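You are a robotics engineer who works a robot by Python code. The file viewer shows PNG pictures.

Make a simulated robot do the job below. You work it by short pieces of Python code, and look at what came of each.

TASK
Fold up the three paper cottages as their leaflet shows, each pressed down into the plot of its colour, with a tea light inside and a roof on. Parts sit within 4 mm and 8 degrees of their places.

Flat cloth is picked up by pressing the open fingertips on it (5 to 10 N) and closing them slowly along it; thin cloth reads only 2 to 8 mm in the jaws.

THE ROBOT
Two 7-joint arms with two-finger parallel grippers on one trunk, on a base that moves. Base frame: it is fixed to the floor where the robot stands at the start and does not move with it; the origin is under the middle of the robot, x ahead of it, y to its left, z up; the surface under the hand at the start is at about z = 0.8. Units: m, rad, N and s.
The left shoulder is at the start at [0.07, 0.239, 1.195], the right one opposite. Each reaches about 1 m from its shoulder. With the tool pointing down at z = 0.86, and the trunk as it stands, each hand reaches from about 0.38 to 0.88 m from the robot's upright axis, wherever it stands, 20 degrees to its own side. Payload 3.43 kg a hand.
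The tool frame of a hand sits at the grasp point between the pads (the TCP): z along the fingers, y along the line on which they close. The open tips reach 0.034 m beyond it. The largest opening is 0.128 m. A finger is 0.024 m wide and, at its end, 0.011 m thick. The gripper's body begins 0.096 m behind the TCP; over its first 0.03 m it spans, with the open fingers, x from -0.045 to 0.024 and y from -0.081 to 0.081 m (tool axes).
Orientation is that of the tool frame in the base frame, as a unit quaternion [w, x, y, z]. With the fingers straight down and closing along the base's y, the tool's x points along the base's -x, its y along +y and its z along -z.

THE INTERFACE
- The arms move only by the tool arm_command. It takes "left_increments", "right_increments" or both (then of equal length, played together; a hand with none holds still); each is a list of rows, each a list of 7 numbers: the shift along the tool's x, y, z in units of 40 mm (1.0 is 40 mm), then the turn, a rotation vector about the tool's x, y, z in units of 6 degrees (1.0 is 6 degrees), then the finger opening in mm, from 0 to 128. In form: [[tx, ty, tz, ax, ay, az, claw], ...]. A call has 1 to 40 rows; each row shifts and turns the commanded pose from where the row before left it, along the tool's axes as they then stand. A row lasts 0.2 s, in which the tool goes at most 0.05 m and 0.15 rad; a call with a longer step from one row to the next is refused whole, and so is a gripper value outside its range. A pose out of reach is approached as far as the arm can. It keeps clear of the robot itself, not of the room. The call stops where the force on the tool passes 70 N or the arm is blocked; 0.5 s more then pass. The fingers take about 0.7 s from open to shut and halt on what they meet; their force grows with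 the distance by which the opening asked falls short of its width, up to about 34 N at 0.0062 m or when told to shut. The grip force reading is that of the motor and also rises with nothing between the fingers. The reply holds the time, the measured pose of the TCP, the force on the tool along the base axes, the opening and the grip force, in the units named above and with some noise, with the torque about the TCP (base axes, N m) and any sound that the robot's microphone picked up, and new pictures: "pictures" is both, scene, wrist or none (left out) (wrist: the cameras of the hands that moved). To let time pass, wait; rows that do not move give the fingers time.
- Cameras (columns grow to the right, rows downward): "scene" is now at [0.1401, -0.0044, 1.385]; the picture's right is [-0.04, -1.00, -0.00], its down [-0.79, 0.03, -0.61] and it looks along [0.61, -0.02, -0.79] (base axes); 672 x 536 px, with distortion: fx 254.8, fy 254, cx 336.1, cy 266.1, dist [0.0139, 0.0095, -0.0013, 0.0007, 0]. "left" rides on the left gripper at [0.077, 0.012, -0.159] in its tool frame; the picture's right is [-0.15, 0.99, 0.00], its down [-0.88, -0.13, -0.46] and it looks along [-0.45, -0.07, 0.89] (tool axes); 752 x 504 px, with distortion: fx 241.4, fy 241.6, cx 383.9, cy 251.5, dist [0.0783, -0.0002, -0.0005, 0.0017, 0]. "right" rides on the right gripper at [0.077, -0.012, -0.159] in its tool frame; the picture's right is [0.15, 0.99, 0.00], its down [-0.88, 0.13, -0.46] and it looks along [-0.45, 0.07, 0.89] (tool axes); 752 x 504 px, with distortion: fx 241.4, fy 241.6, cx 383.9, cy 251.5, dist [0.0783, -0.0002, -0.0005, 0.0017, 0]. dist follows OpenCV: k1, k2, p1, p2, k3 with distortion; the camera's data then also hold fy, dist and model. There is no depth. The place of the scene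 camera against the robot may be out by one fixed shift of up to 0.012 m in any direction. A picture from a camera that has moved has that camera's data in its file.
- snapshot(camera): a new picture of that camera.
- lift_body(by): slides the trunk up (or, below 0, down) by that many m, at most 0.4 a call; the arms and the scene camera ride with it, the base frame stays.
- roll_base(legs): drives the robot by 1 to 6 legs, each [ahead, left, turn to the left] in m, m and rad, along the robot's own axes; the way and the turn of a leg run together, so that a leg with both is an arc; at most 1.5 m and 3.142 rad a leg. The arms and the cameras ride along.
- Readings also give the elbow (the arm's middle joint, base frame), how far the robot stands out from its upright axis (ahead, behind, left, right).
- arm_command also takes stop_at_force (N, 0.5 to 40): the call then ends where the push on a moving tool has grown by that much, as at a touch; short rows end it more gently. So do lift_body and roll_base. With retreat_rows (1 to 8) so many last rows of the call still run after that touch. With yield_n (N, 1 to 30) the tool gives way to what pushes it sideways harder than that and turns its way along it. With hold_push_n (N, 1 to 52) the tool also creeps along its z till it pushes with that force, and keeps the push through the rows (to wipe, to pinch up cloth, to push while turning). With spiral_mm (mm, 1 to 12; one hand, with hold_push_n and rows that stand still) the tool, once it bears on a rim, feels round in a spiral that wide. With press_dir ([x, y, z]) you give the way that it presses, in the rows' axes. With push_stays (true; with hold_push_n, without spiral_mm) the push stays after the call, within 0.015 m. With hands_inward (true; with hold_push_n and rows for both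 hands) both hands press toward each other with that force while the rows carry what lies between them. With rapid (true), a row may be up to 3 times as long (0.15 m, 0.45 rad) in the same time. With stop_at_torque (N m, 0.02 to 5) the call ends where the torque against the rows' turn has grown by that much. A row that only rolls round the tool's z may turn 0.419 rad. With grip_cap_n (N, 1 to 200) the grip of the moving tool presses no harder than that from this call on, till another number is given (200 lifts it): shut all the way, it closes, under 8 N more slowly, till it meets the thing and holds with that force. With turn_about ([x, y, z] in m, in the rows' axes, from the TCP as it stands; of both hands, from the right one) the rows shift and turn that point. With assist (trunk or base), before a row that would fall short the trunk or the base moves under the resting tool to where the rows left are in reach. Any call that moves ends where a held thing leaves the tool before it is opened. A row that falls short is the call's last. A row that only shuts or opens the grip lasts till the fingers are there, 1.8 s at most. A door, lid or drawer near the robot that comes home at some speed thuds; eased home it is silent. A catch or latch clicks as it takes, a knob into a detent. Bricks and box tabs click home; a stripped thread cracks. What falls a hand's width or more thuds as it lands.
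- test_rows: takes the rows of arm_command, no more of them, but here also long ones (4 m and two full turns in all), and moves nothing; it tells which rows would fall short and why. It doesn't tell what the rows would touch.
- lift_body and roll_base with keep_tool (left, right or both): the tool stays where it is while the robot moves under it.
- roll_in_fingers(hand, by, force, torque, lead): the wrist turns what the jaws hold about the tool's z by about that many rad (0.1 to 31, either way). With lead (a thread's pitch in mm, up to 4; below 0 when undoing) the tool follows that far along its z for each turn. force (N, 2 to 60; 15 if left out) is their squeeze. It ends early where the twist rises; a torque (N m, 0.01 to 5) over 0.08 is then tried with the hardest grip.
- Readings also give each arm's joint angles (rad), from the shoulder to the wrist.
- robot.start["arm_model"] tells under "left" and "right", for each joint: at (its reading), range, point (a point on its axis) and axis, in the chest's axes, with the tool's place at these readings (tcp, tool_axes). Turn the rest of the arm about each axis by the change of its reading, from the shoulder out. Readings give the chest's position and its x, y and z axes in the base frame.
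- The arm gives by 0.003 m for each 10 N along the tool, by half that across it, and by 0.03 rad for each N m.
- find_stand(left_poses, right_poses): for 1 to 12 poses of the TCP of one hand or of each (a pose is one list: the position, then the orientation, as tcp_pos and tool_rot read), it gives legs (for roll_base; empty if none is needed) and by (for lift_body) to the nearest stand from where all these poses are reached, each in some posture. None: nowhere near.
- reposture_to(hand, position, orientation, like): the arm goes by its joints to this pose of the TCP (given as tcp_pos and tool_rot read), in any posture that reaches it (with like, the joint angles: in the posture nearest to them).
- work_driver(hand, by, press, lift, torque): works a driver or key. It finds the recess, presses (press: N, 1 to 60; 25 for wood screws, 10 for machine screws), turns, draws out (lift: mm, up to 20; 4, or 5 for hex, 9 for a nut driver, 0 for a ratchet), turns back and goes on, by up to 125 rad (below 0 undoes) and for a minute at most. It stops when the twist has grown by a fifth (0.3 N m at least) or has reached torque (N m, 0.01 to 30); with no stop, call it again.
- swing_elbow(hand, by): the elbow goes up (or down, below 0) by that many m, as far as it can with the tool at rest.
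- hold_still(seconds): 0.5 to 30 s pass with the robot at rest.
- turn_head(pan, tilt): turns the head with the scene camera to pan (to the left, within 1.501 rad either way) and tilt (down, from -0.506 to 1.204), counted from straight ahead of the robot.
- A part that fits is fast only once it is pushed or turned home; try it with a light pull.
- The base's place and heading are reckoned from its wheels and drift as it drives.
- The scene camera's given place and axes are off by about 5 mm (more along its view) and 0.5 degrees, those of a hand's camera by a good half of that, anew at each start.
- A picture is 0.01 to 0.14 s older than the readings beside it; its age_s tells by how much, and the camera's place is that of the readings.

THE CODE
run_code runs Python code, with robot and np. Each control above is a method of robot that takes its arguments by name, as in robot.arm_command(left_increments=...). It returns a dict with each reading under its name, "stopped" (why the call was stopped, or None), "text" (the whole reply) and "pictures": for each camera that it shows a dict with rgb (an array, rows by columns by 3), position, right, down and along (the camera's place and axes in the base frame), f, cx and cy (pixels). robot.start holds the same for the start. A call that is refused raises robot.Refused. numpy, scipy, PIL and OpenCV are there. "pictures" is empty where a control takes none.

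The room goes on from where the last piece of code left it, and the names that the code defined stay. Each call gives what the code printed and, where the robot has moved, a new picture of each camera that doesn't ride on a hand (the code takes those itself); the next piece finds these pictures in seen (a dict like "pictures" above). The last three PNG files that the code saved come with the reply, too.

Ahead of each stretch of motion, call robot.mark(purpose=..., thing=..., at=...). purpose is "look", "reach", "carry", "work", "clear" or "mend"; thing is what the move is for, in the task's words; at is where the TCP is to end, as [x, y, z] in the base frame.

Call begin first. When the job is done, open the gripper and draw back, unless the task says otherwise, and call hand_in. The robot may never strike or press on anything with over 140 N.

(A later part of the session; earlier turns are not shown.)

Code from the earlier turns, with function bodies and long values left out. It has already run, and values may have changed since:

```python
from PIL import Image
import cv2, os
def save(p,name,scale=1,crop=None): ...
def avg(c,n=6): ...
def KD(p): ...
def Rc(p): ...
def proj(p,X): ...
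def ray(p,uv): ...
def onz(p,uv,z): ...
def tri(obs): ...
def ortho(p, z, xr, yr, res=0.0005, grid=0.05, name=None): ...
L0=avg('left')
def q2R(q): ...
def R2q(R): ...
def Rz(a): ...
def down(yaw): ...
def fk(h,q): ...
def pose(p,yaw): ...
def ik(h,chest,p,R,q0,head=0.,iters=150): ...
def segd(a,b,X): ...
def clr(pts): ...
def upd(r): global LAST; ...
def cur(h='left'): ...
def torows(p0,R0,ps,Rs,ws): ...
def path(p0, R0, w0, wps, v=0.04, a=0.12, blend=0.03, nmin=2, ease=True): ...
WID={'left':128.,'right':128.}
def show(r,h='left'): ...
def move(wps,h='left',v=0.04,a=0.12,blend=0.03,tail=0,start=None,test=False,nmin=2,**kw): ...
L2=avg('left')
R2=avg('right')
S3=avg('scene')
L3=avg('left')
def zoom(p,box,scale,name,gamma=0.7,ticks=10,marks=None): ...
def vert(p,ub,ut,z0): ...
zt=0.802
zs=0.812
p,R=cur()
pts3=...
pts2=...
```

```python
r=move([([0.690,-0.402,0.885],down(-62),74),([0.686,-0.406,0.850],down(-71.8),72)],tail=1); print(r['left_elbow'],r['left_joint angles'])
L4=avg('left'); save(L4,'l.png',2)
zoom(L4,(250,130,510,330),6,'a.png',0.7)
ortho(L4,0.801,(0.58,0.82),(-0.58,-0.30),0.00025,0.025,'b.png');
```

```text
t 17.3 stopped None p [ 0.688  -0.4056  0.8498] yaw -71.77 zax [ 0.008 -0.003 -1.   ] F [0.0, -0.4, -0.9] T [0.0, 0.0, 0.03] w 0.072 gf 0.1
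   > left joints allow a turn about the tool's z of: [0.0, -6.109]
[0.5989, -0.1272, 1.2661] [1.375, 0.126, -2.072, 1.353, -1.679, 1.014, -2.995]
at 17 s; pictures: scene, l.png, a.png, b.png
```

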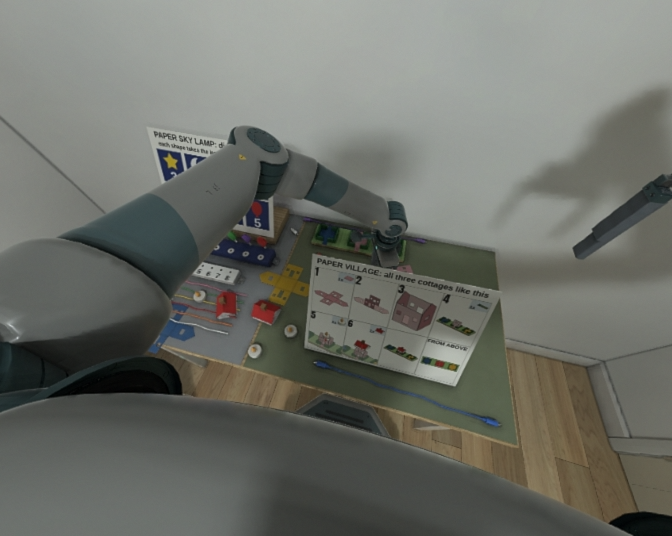

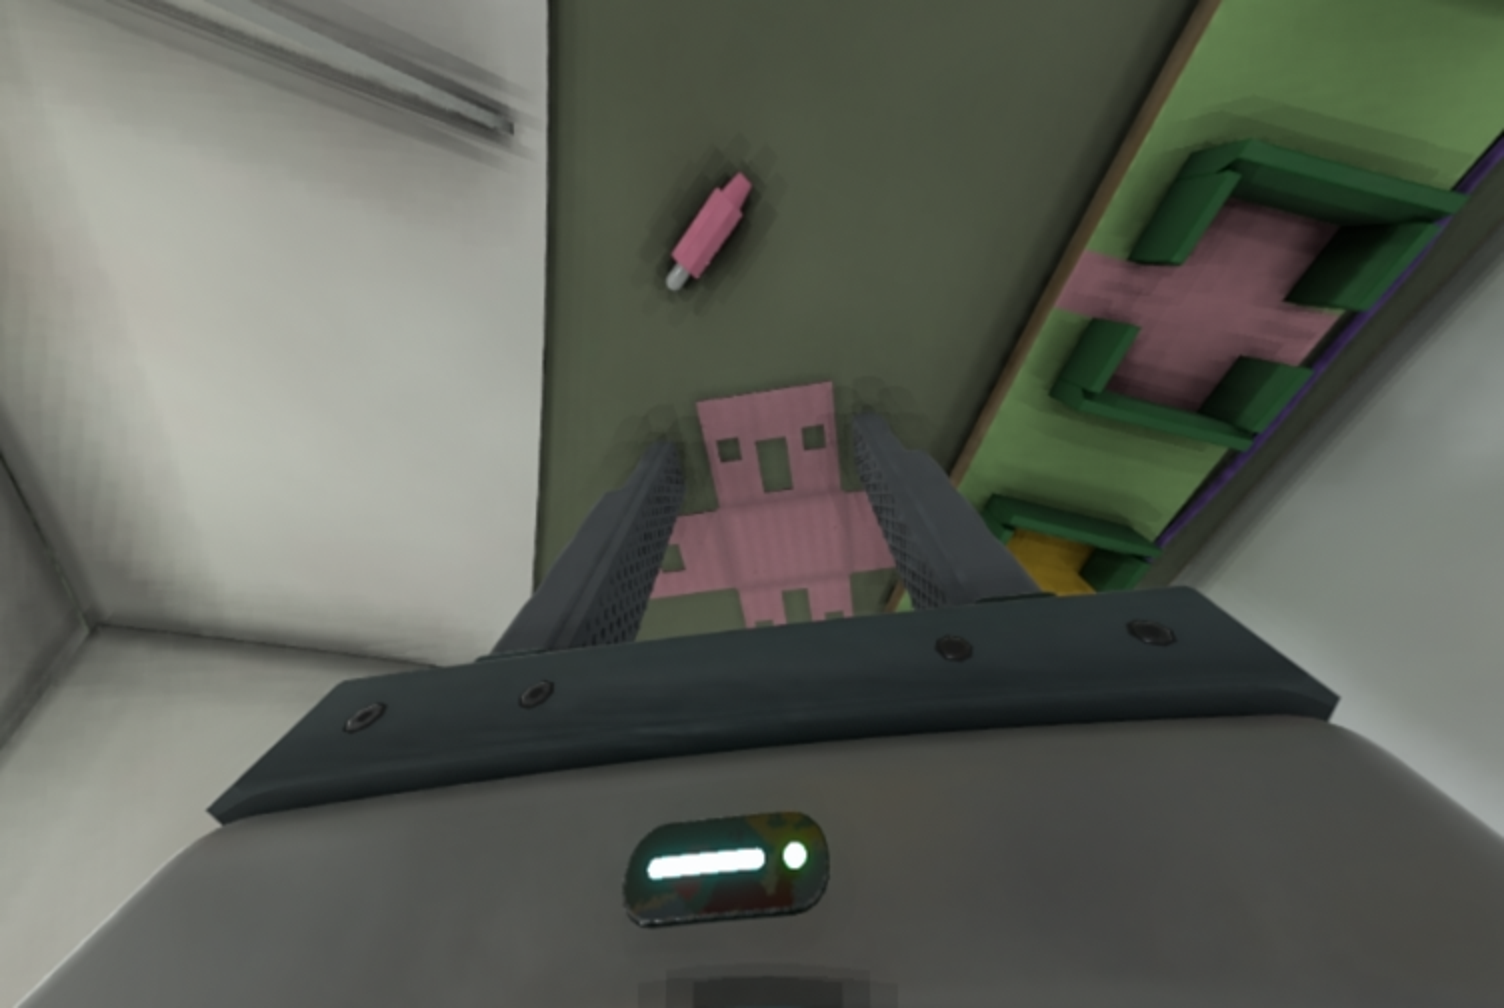

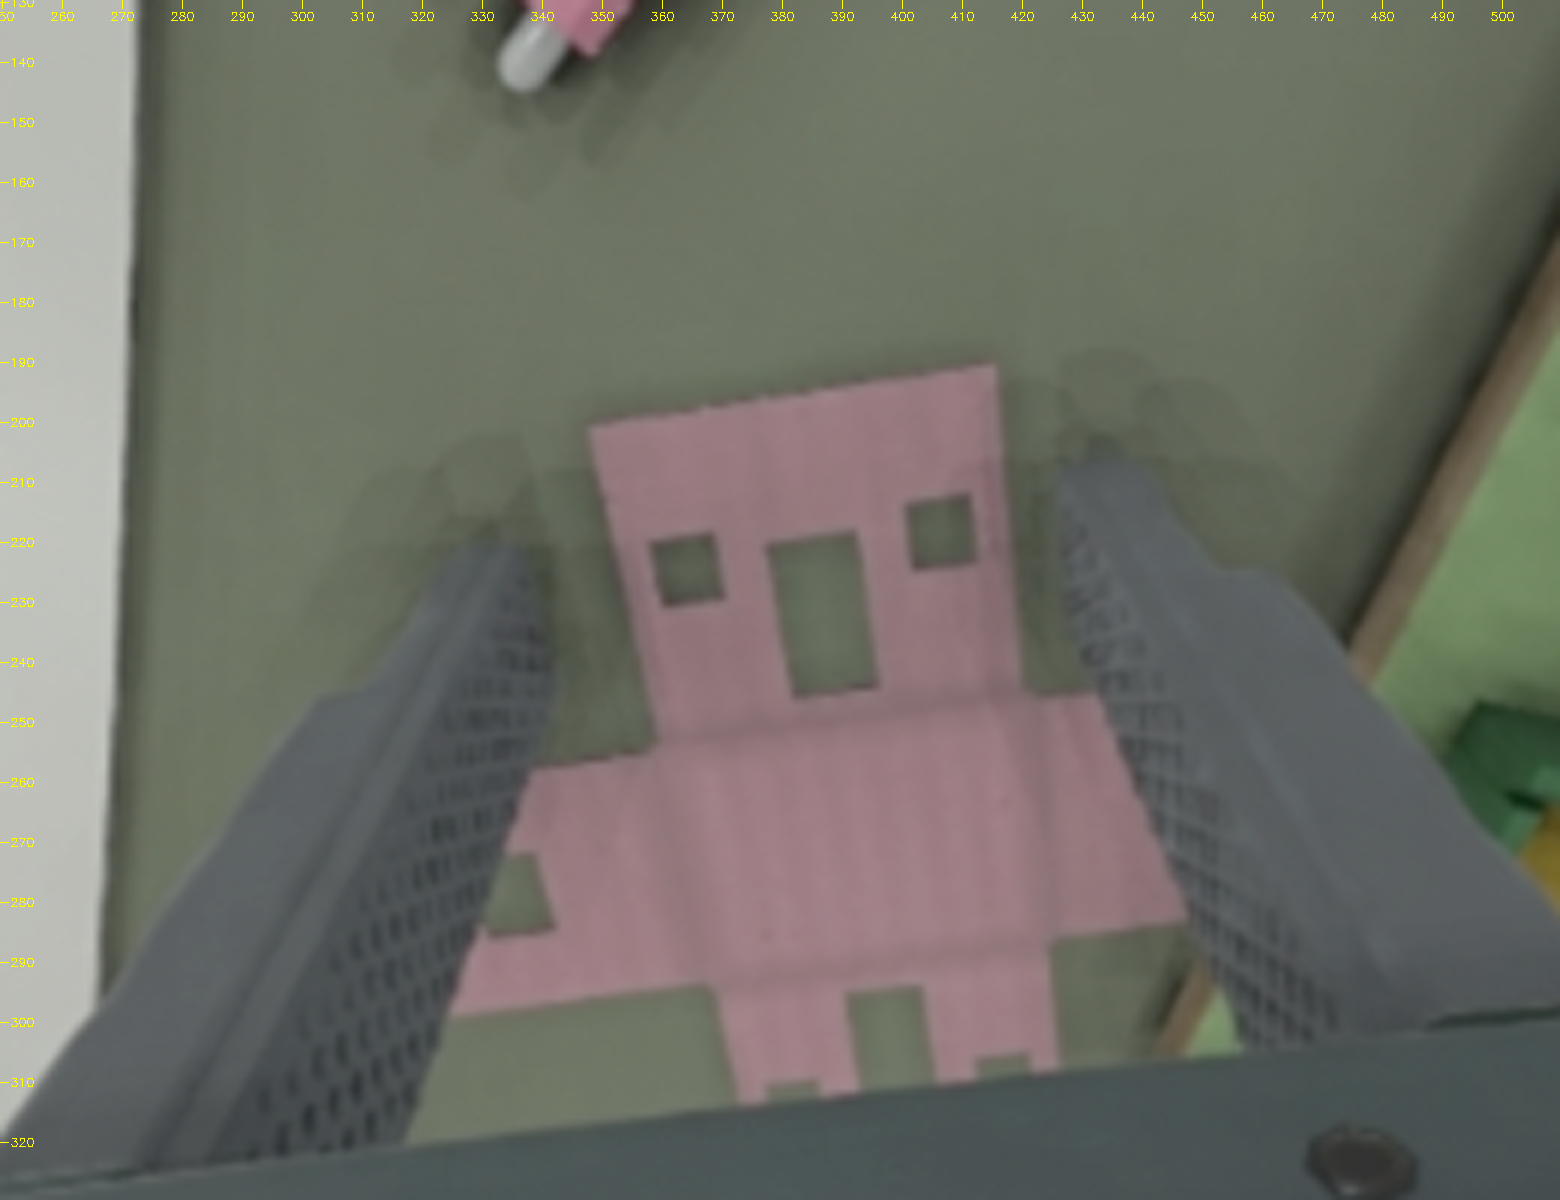

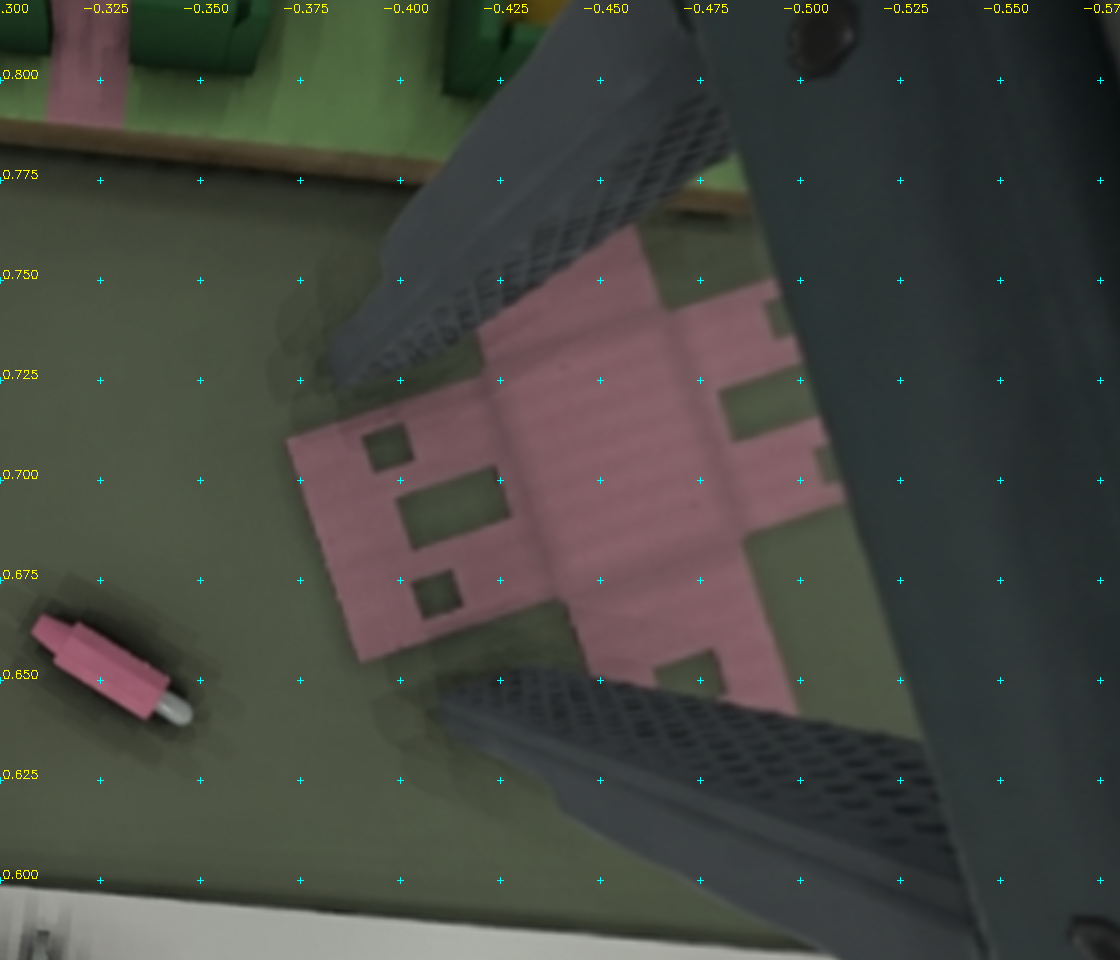

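```python
p,R=cur()
Rg=down(-72.0); pg=np.array([0.6895,-0.4045,0.0])
r=move([([pg[0],pg[1],0.842],Rg,70),([pg[0],pg[1],0.828],Rg,70)],v=0.003,blend=0.003,stop_at_force=2.5)
r=upd(robot.hold_still(seconds=0.5)); show(r)
L5=avg('left'); zoom(L5,(300,160,470,290),8,'a.png',0.7)
```

```text
t 18.6 stopped None p [ 0.6889 -0.4029  0.8426] yaw -71.45 zax [ 0.006 -0.002 -1.   ] F [0.3, 0.4, 0.5] T [0.02, -0.01, -0.03] w 0.07 gf 0.1
   > left hand out of reach, approached as far as the arm can: row 5 (row 5: joint 7 at its end (1 is at the shoulder); short by 0.003 m and 0.0 rad)
   > left joints allow a turn about the tool's z of: [0.0, -5.934]
t 19.1 stopped None p [ 0.689  -0.4028  0.8426] yaw -71.36 zax [ 0.006  0.001 -1.   ] F [-0.5, -0.7, -0.7] T [0.0, 0.0, 0.02] w 0.07 gf 0.1
at 19 s; pictures: scene, a.png
```

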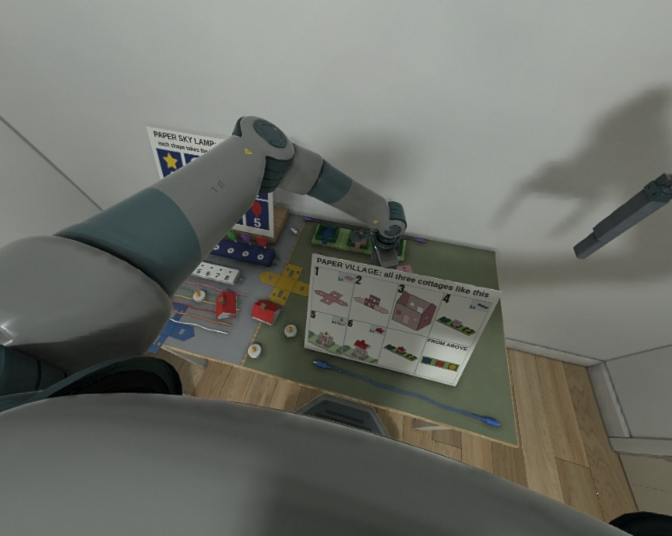

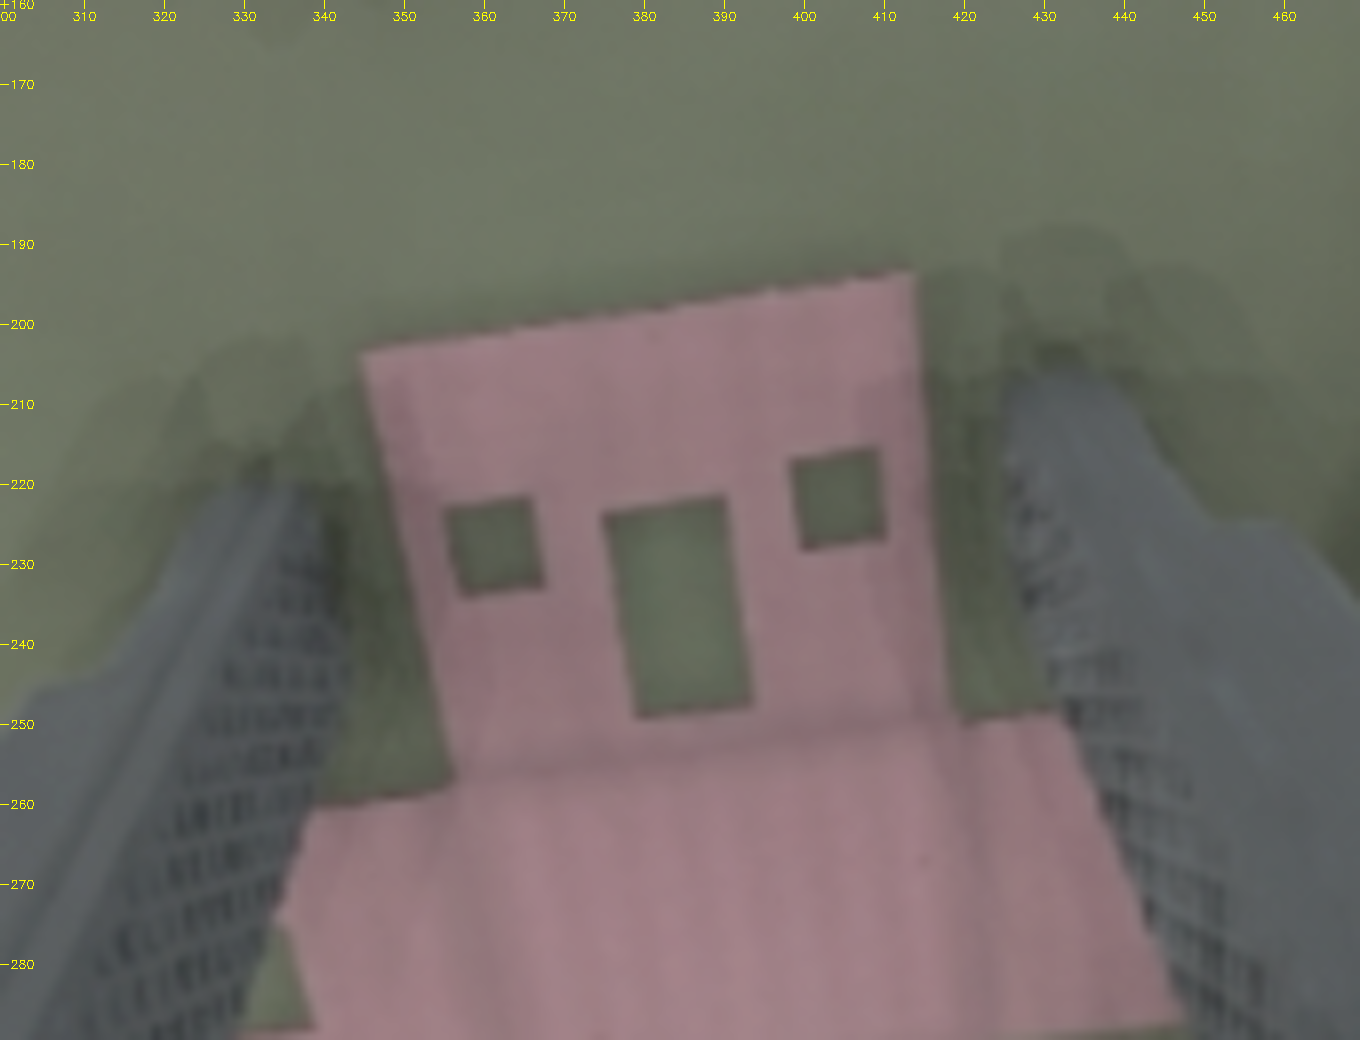

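```python
Rg=down(-68.5)
r=move([([0.6885,-0.4045,0.839],Rg,70),([0.6885,-0.4045,0.828],Rg,70)],v=0.003,a=0.03,blend=0.002,stop_at_force=2.5)
r=upd(robot.hold_still(seconds=0.5)); show(r); print(r['left_joint angles'])
L5=avg('left'); zoom(L5,(300,160,470,290),8,'a.png',0.7)
```

```text
t 21.2 stopped stopped in row 8 (left hand): the force on the tool changed by as much as was asked; the commanded pose now lies on the row's line, as far along as the tool got p [ 0.6887 -0.4068  0.8342] yaw -68.9 zax [ 0.003  0.001 -1.   ] F [0.0, 0.8, 1.0] T [0.0, 0.04, 0.0] w 0.07 gf 0.1
   > left joints allow a turn about the tool's z of: [0.0, -5.934]
   > stopped in row 8 (left hand): the force on the tool changed by as much as was asked; the commanded pose now lies on the row's line, as far along as the tool got
t 21.7 stopped None p [ 0.6885 -0.4068  0.8343] yaw -68.81 zax [ 0.004 -0.001 -1.   ] F [0.1, 0.7, 0.4] T [0.0, -0.01, -0.01] w 0.07 gf 0.0
[1.395, 0.087, -2.159, 1.312, -1.611, 0.944, -2.958]
at 22 s; pictures: scene, a.png
```

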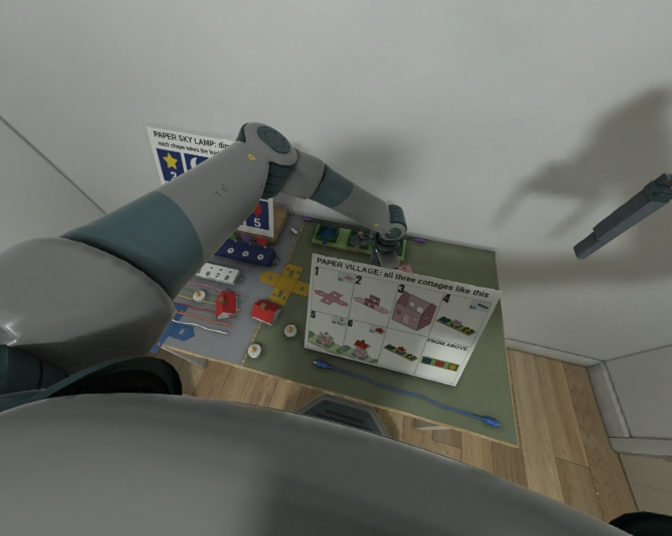

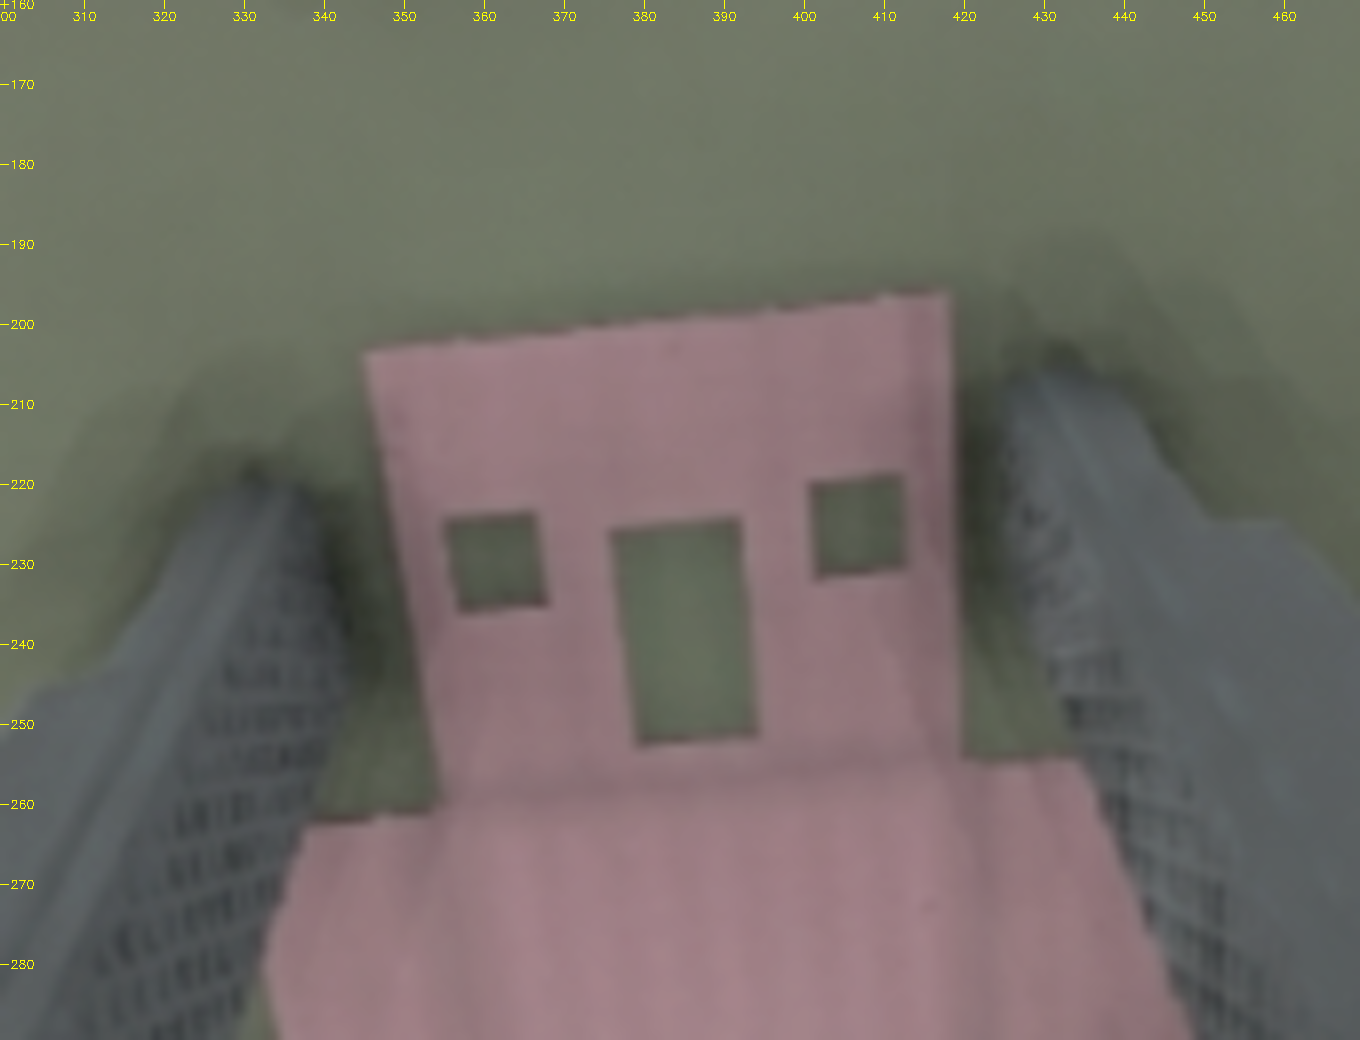

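```python
r=upd(robot.arm_command(left_increments=[[0,0,0.0007/0.04,0,0,0,70],[0,0,0,0,0,0,45],[0,0,0,0,0,0,45],[0,0,0,0,0,0,45]],grip_cap_n=6)); WID['left']=45; show(r)
L6=avg('left'); zoom(L6,(300,160,470,290),8,'a.png',0.7)
```

```text
t 23.6 stopped None p [ 0.6883 -0.4058  0.8331] yaw -68.9 zax [ 0.002 -0.001 -1.   ] F [-1.5, -0.4, 2.8] T [0.02, 0.01, -0.04] w 0.0573 gf 6.0
   > left joints allow a turn about the tool's z of: [0.0, -5.934]
at 24 s; pictures: scene, a.png
```

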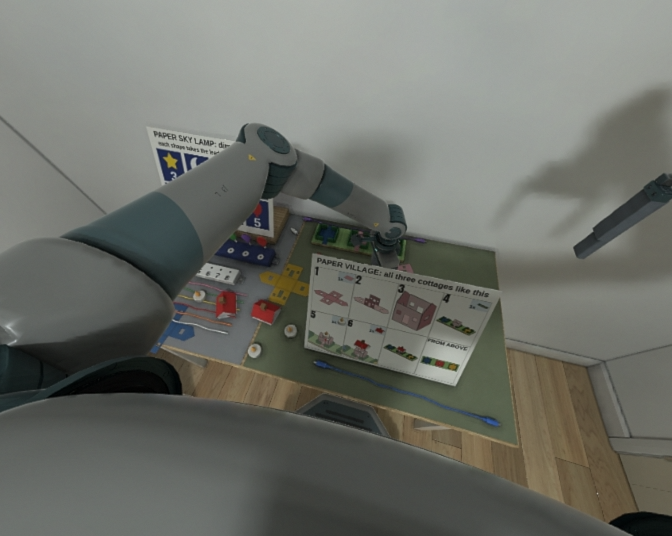

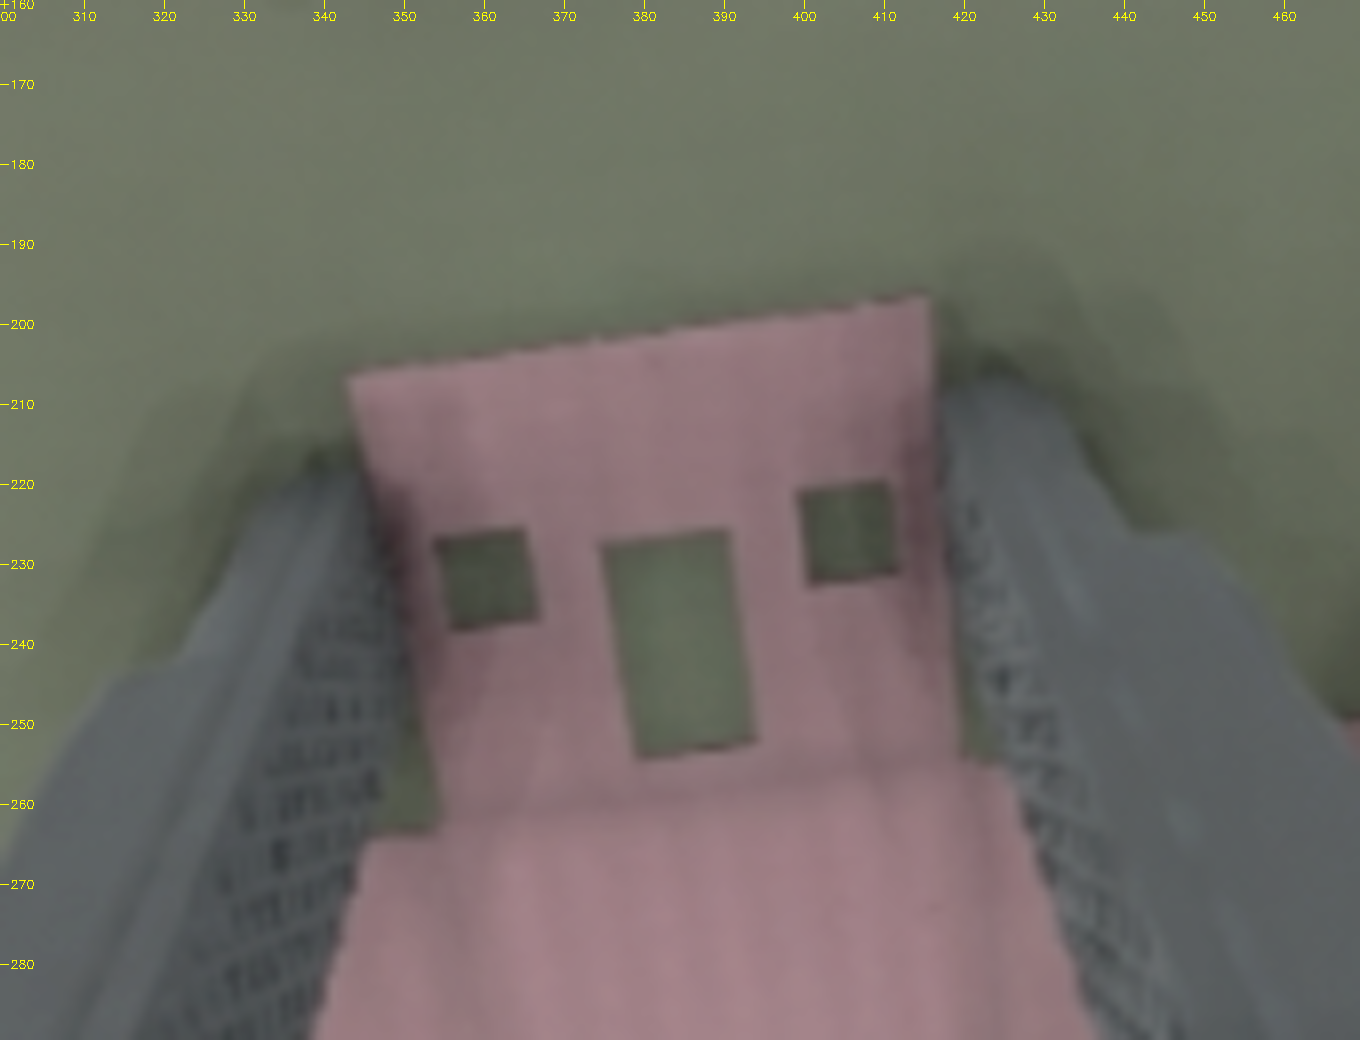

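```python
p,R=cur()
X=onz(L6,[[342.8,206.3],[415.7,196.5],[355,263.5],[419.3,254.5]],0.801); print((X-p)@R)
robot.mark(purpose="carry",thing="pink paper cottage",at=[0.642,-0.411,0.835])
def tcp_for(c,a,z,d=0.054):
    a_=np.radians(a); return [c[0]-d*np.sin(a_),c[1]+d*np.cos(a_),z]
z=0.8350
wps=[([p[0]-0.002,p[1],z],down(-68.5),45),(tcp_for((0.690,-0.455),30,z),down(-60),45),(tcp_for((0.678,-0.448),43,z),down(-47),45)]
r=move(wps,v=0.006,a=0.05,blend=0.004,stop_at_force=8)
L7=avg('left'); save(L7,'l.png',2); ortho(L7,0.801,(0.56,0.90),(-0.60,-0.24),0.0003,0.025,'b.png');
```

```text
[[ 0.0239 -0.0281  0.032 ]
 [ 0.0233  0.031   0.0321]
 [-0.03   -0.029   0.0321]
 [-0.0292  0.0299  0.0322]]
t 26.8 stopped stopped in row 11 (left hand): the held thing left the tool; the commanded pose is now the measured one p [ 0.6404 -0.4086  0.8348] yaw -47.03 zax [-0.004  0.002 -1.   ] F [-0.3, -0.7, -1.0] T [0.01, -0.02, 0.0] w 0.0466 gf 0.3
   > left joints allow a turn about the tool's z of: [0.524, -5.585]
   > stopped in row 11 (left hand): the held thing left the tool; the commanded pose is now the measured one
at 27 s; pictures: scene, l.png, b.png
```

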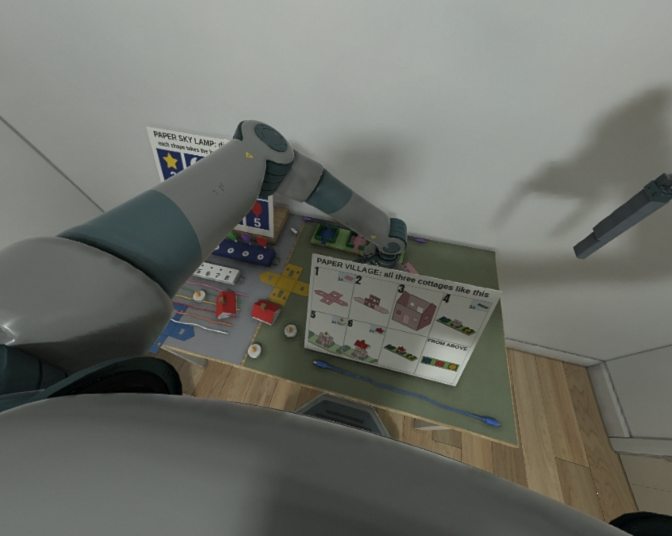

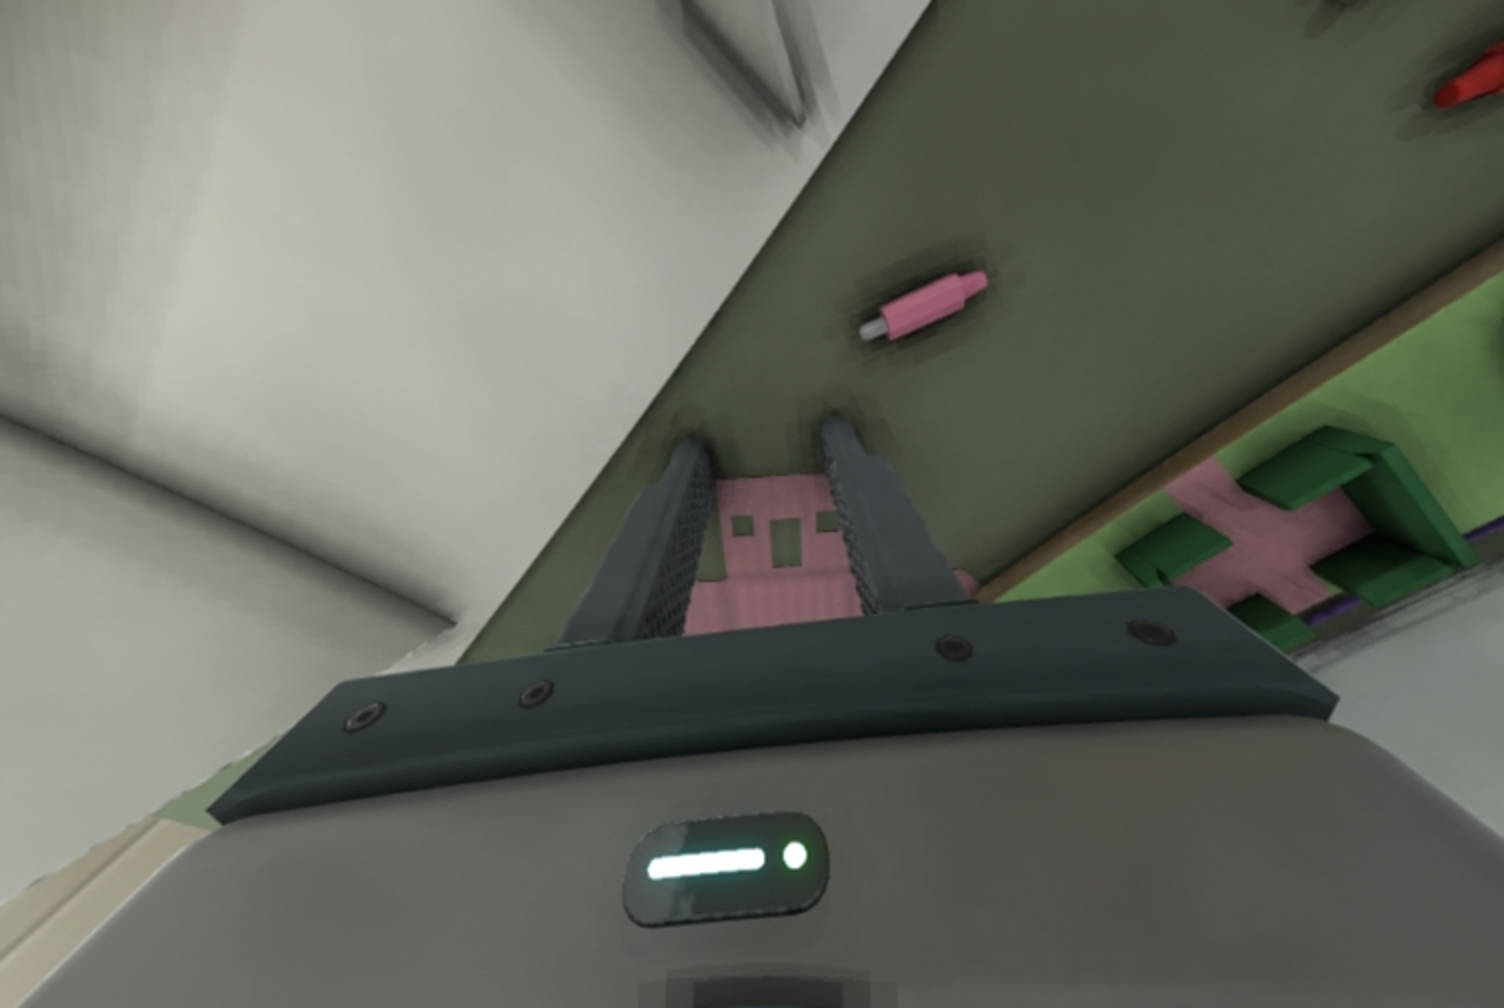

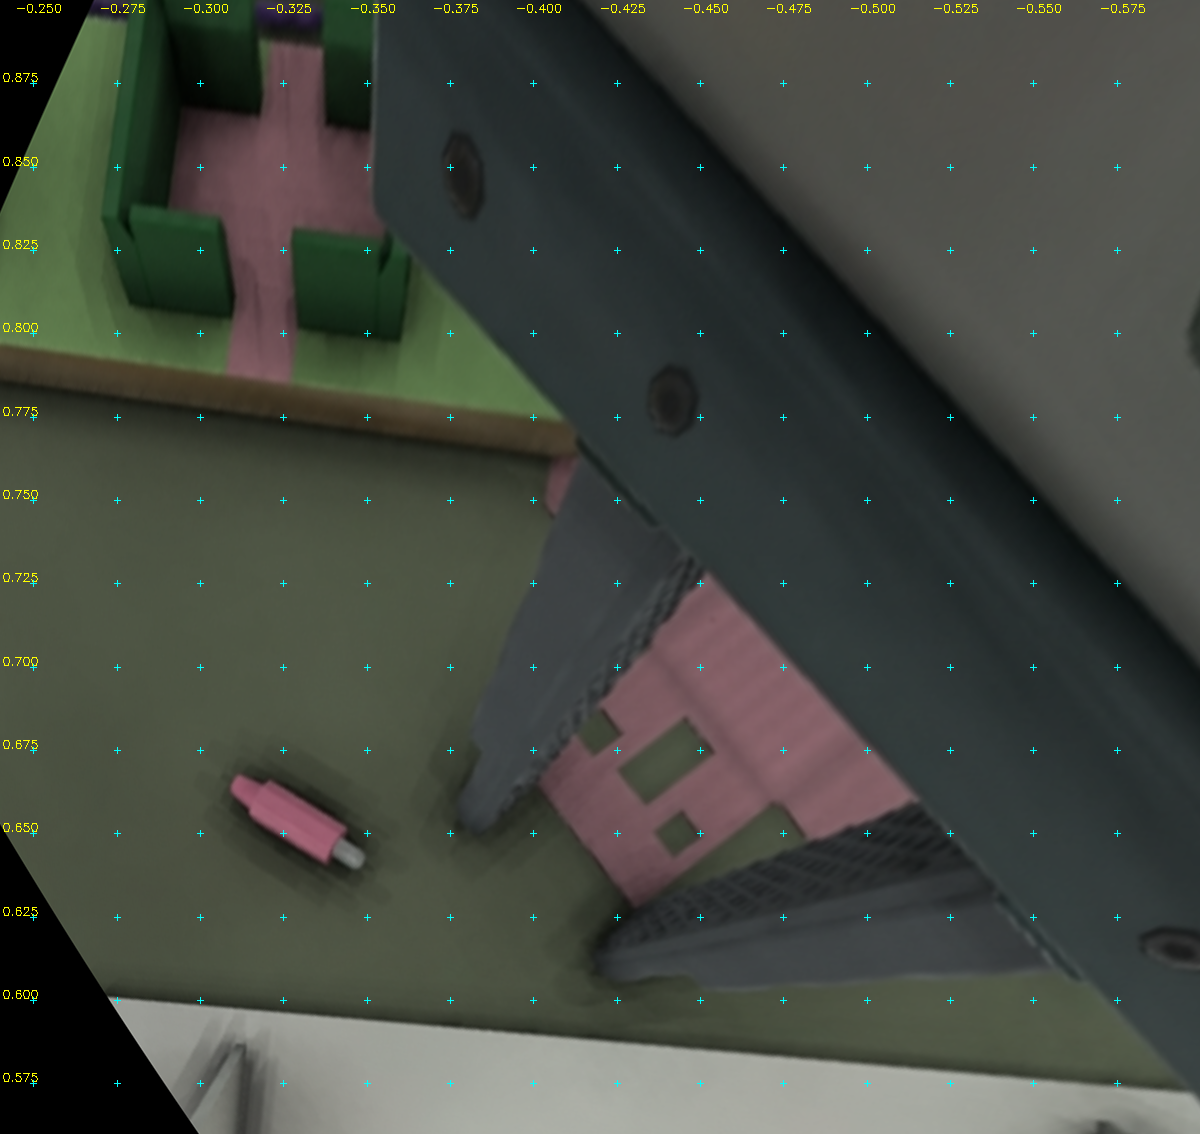

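```python
S4=avg('scene'); R3=avg('right')
a=ortho(R2,0.801,(0.56,0.95),(-0.62,-0.12),0.0006,0.05); b=ortho(R3,0.801,(0.56,0.95),(-0.62,-0.12),0.0006,0.05)
Image.fromarray(np.hstack([a,b])).save('a.png')
a=ortho(S3,0.801,(0.70,0.95),(-0.62,-0.12),0.0006,0.05); b=ortho(S4,0.801,(0.70,0.95),(-0.62,-0.12),0.0006,0.05)
Image.fromarray(np.hstack([a,b])).save('b.png')
a=ortho(L4,0.812,(0.74,0.93),(-0.44,-0.18),0.0003,0.025); b=ortho(L7,0.812,(0.74,0.93),(-0.44,-0.18),0.0003,0.025)
Image.fromarray(np.hstack([a,b])).save('c.png')
```

```text
at 27 s; pictures: a.png, b.png, c.png
```

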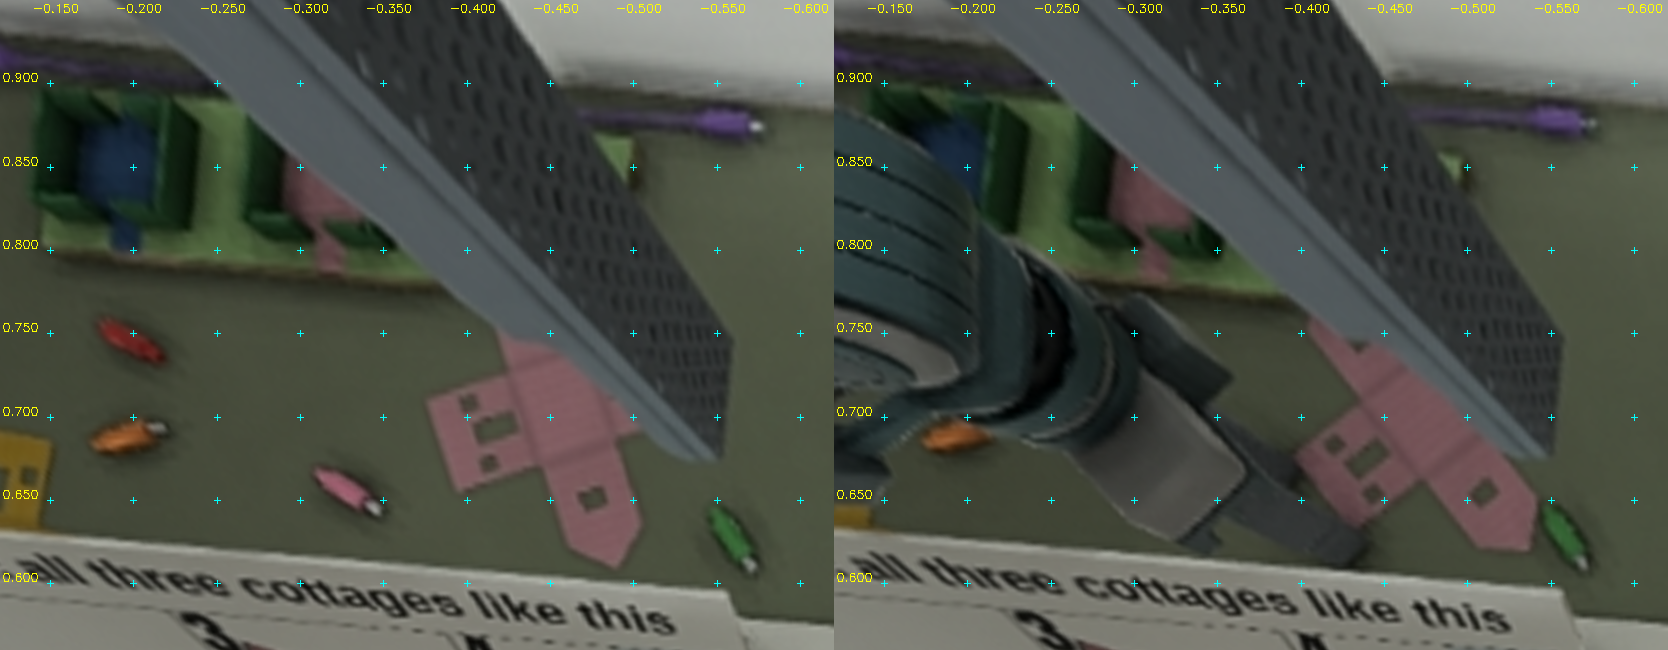

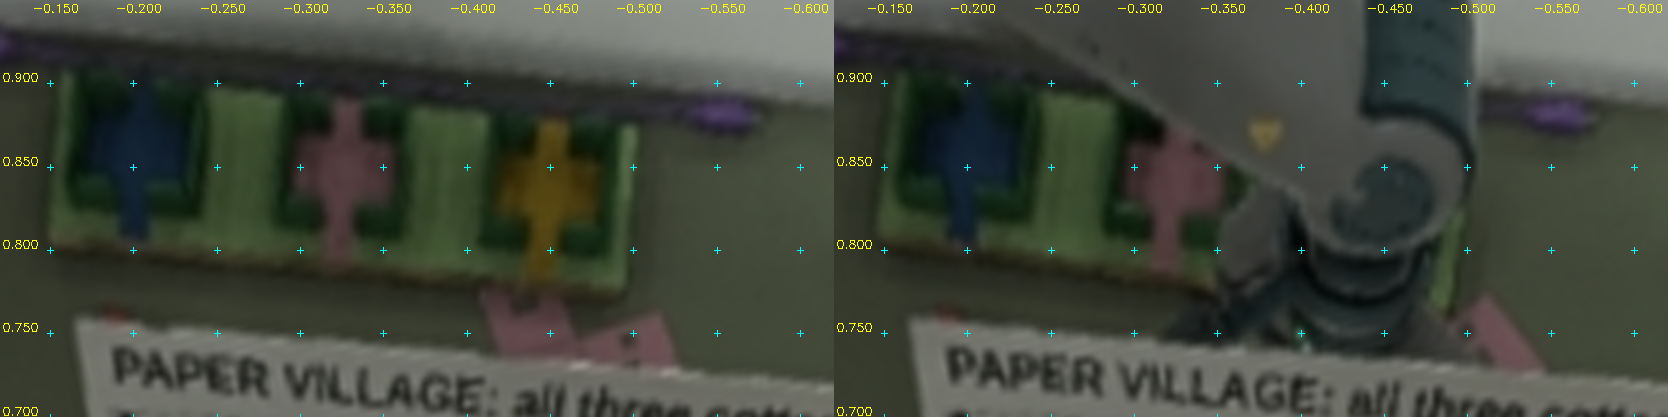

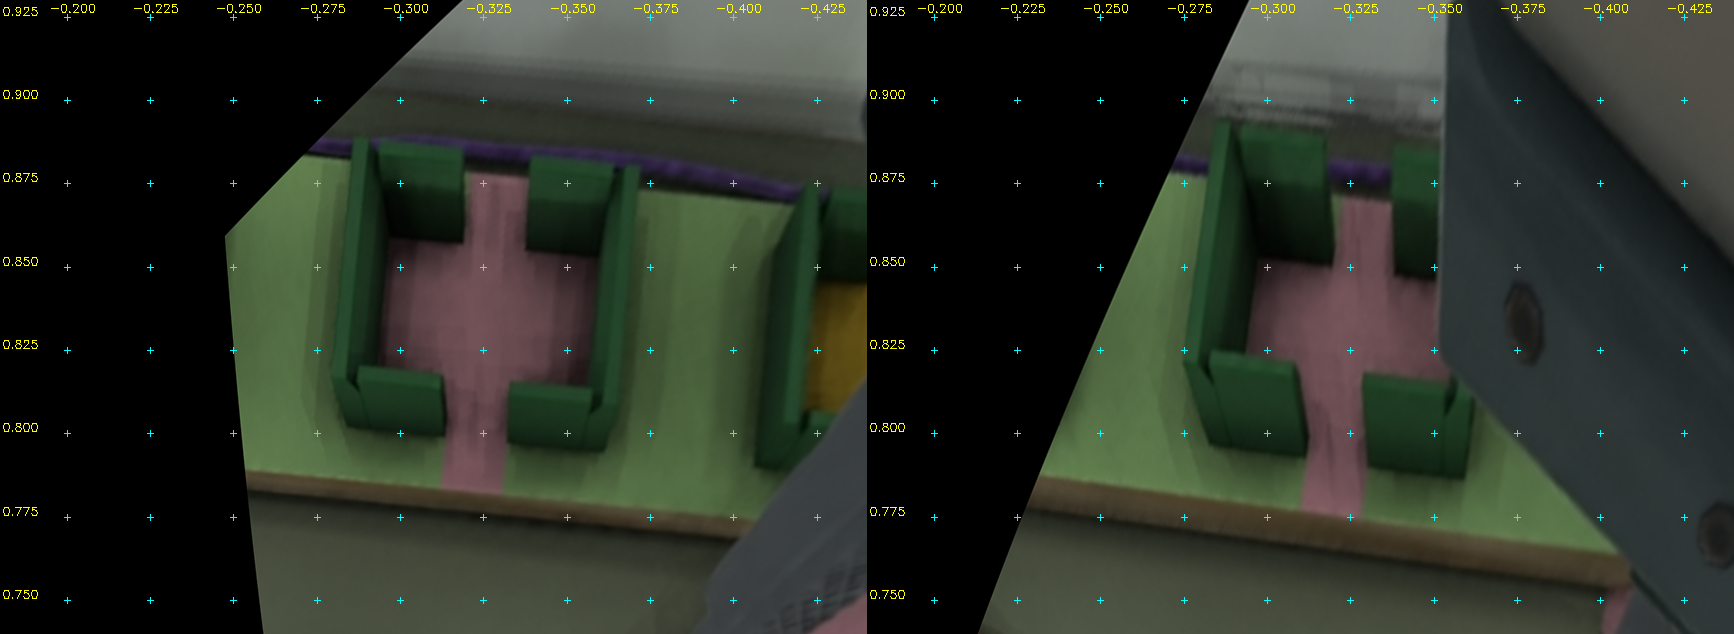

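```python
def strip(ims,name): Image.fromarray(np.vstack(ims)).save(name)
ims=[]
for P_ in (L0,L2,L3,L5,L7):
    zoom(P_,(290,195,480,245),8,'t.png',0.6); ims.append(np.array(Image.open('t.png')))
os.remove('t.png'); strip(ims,'a.png')
```

```text
at 27 s; pictures: a.png
```

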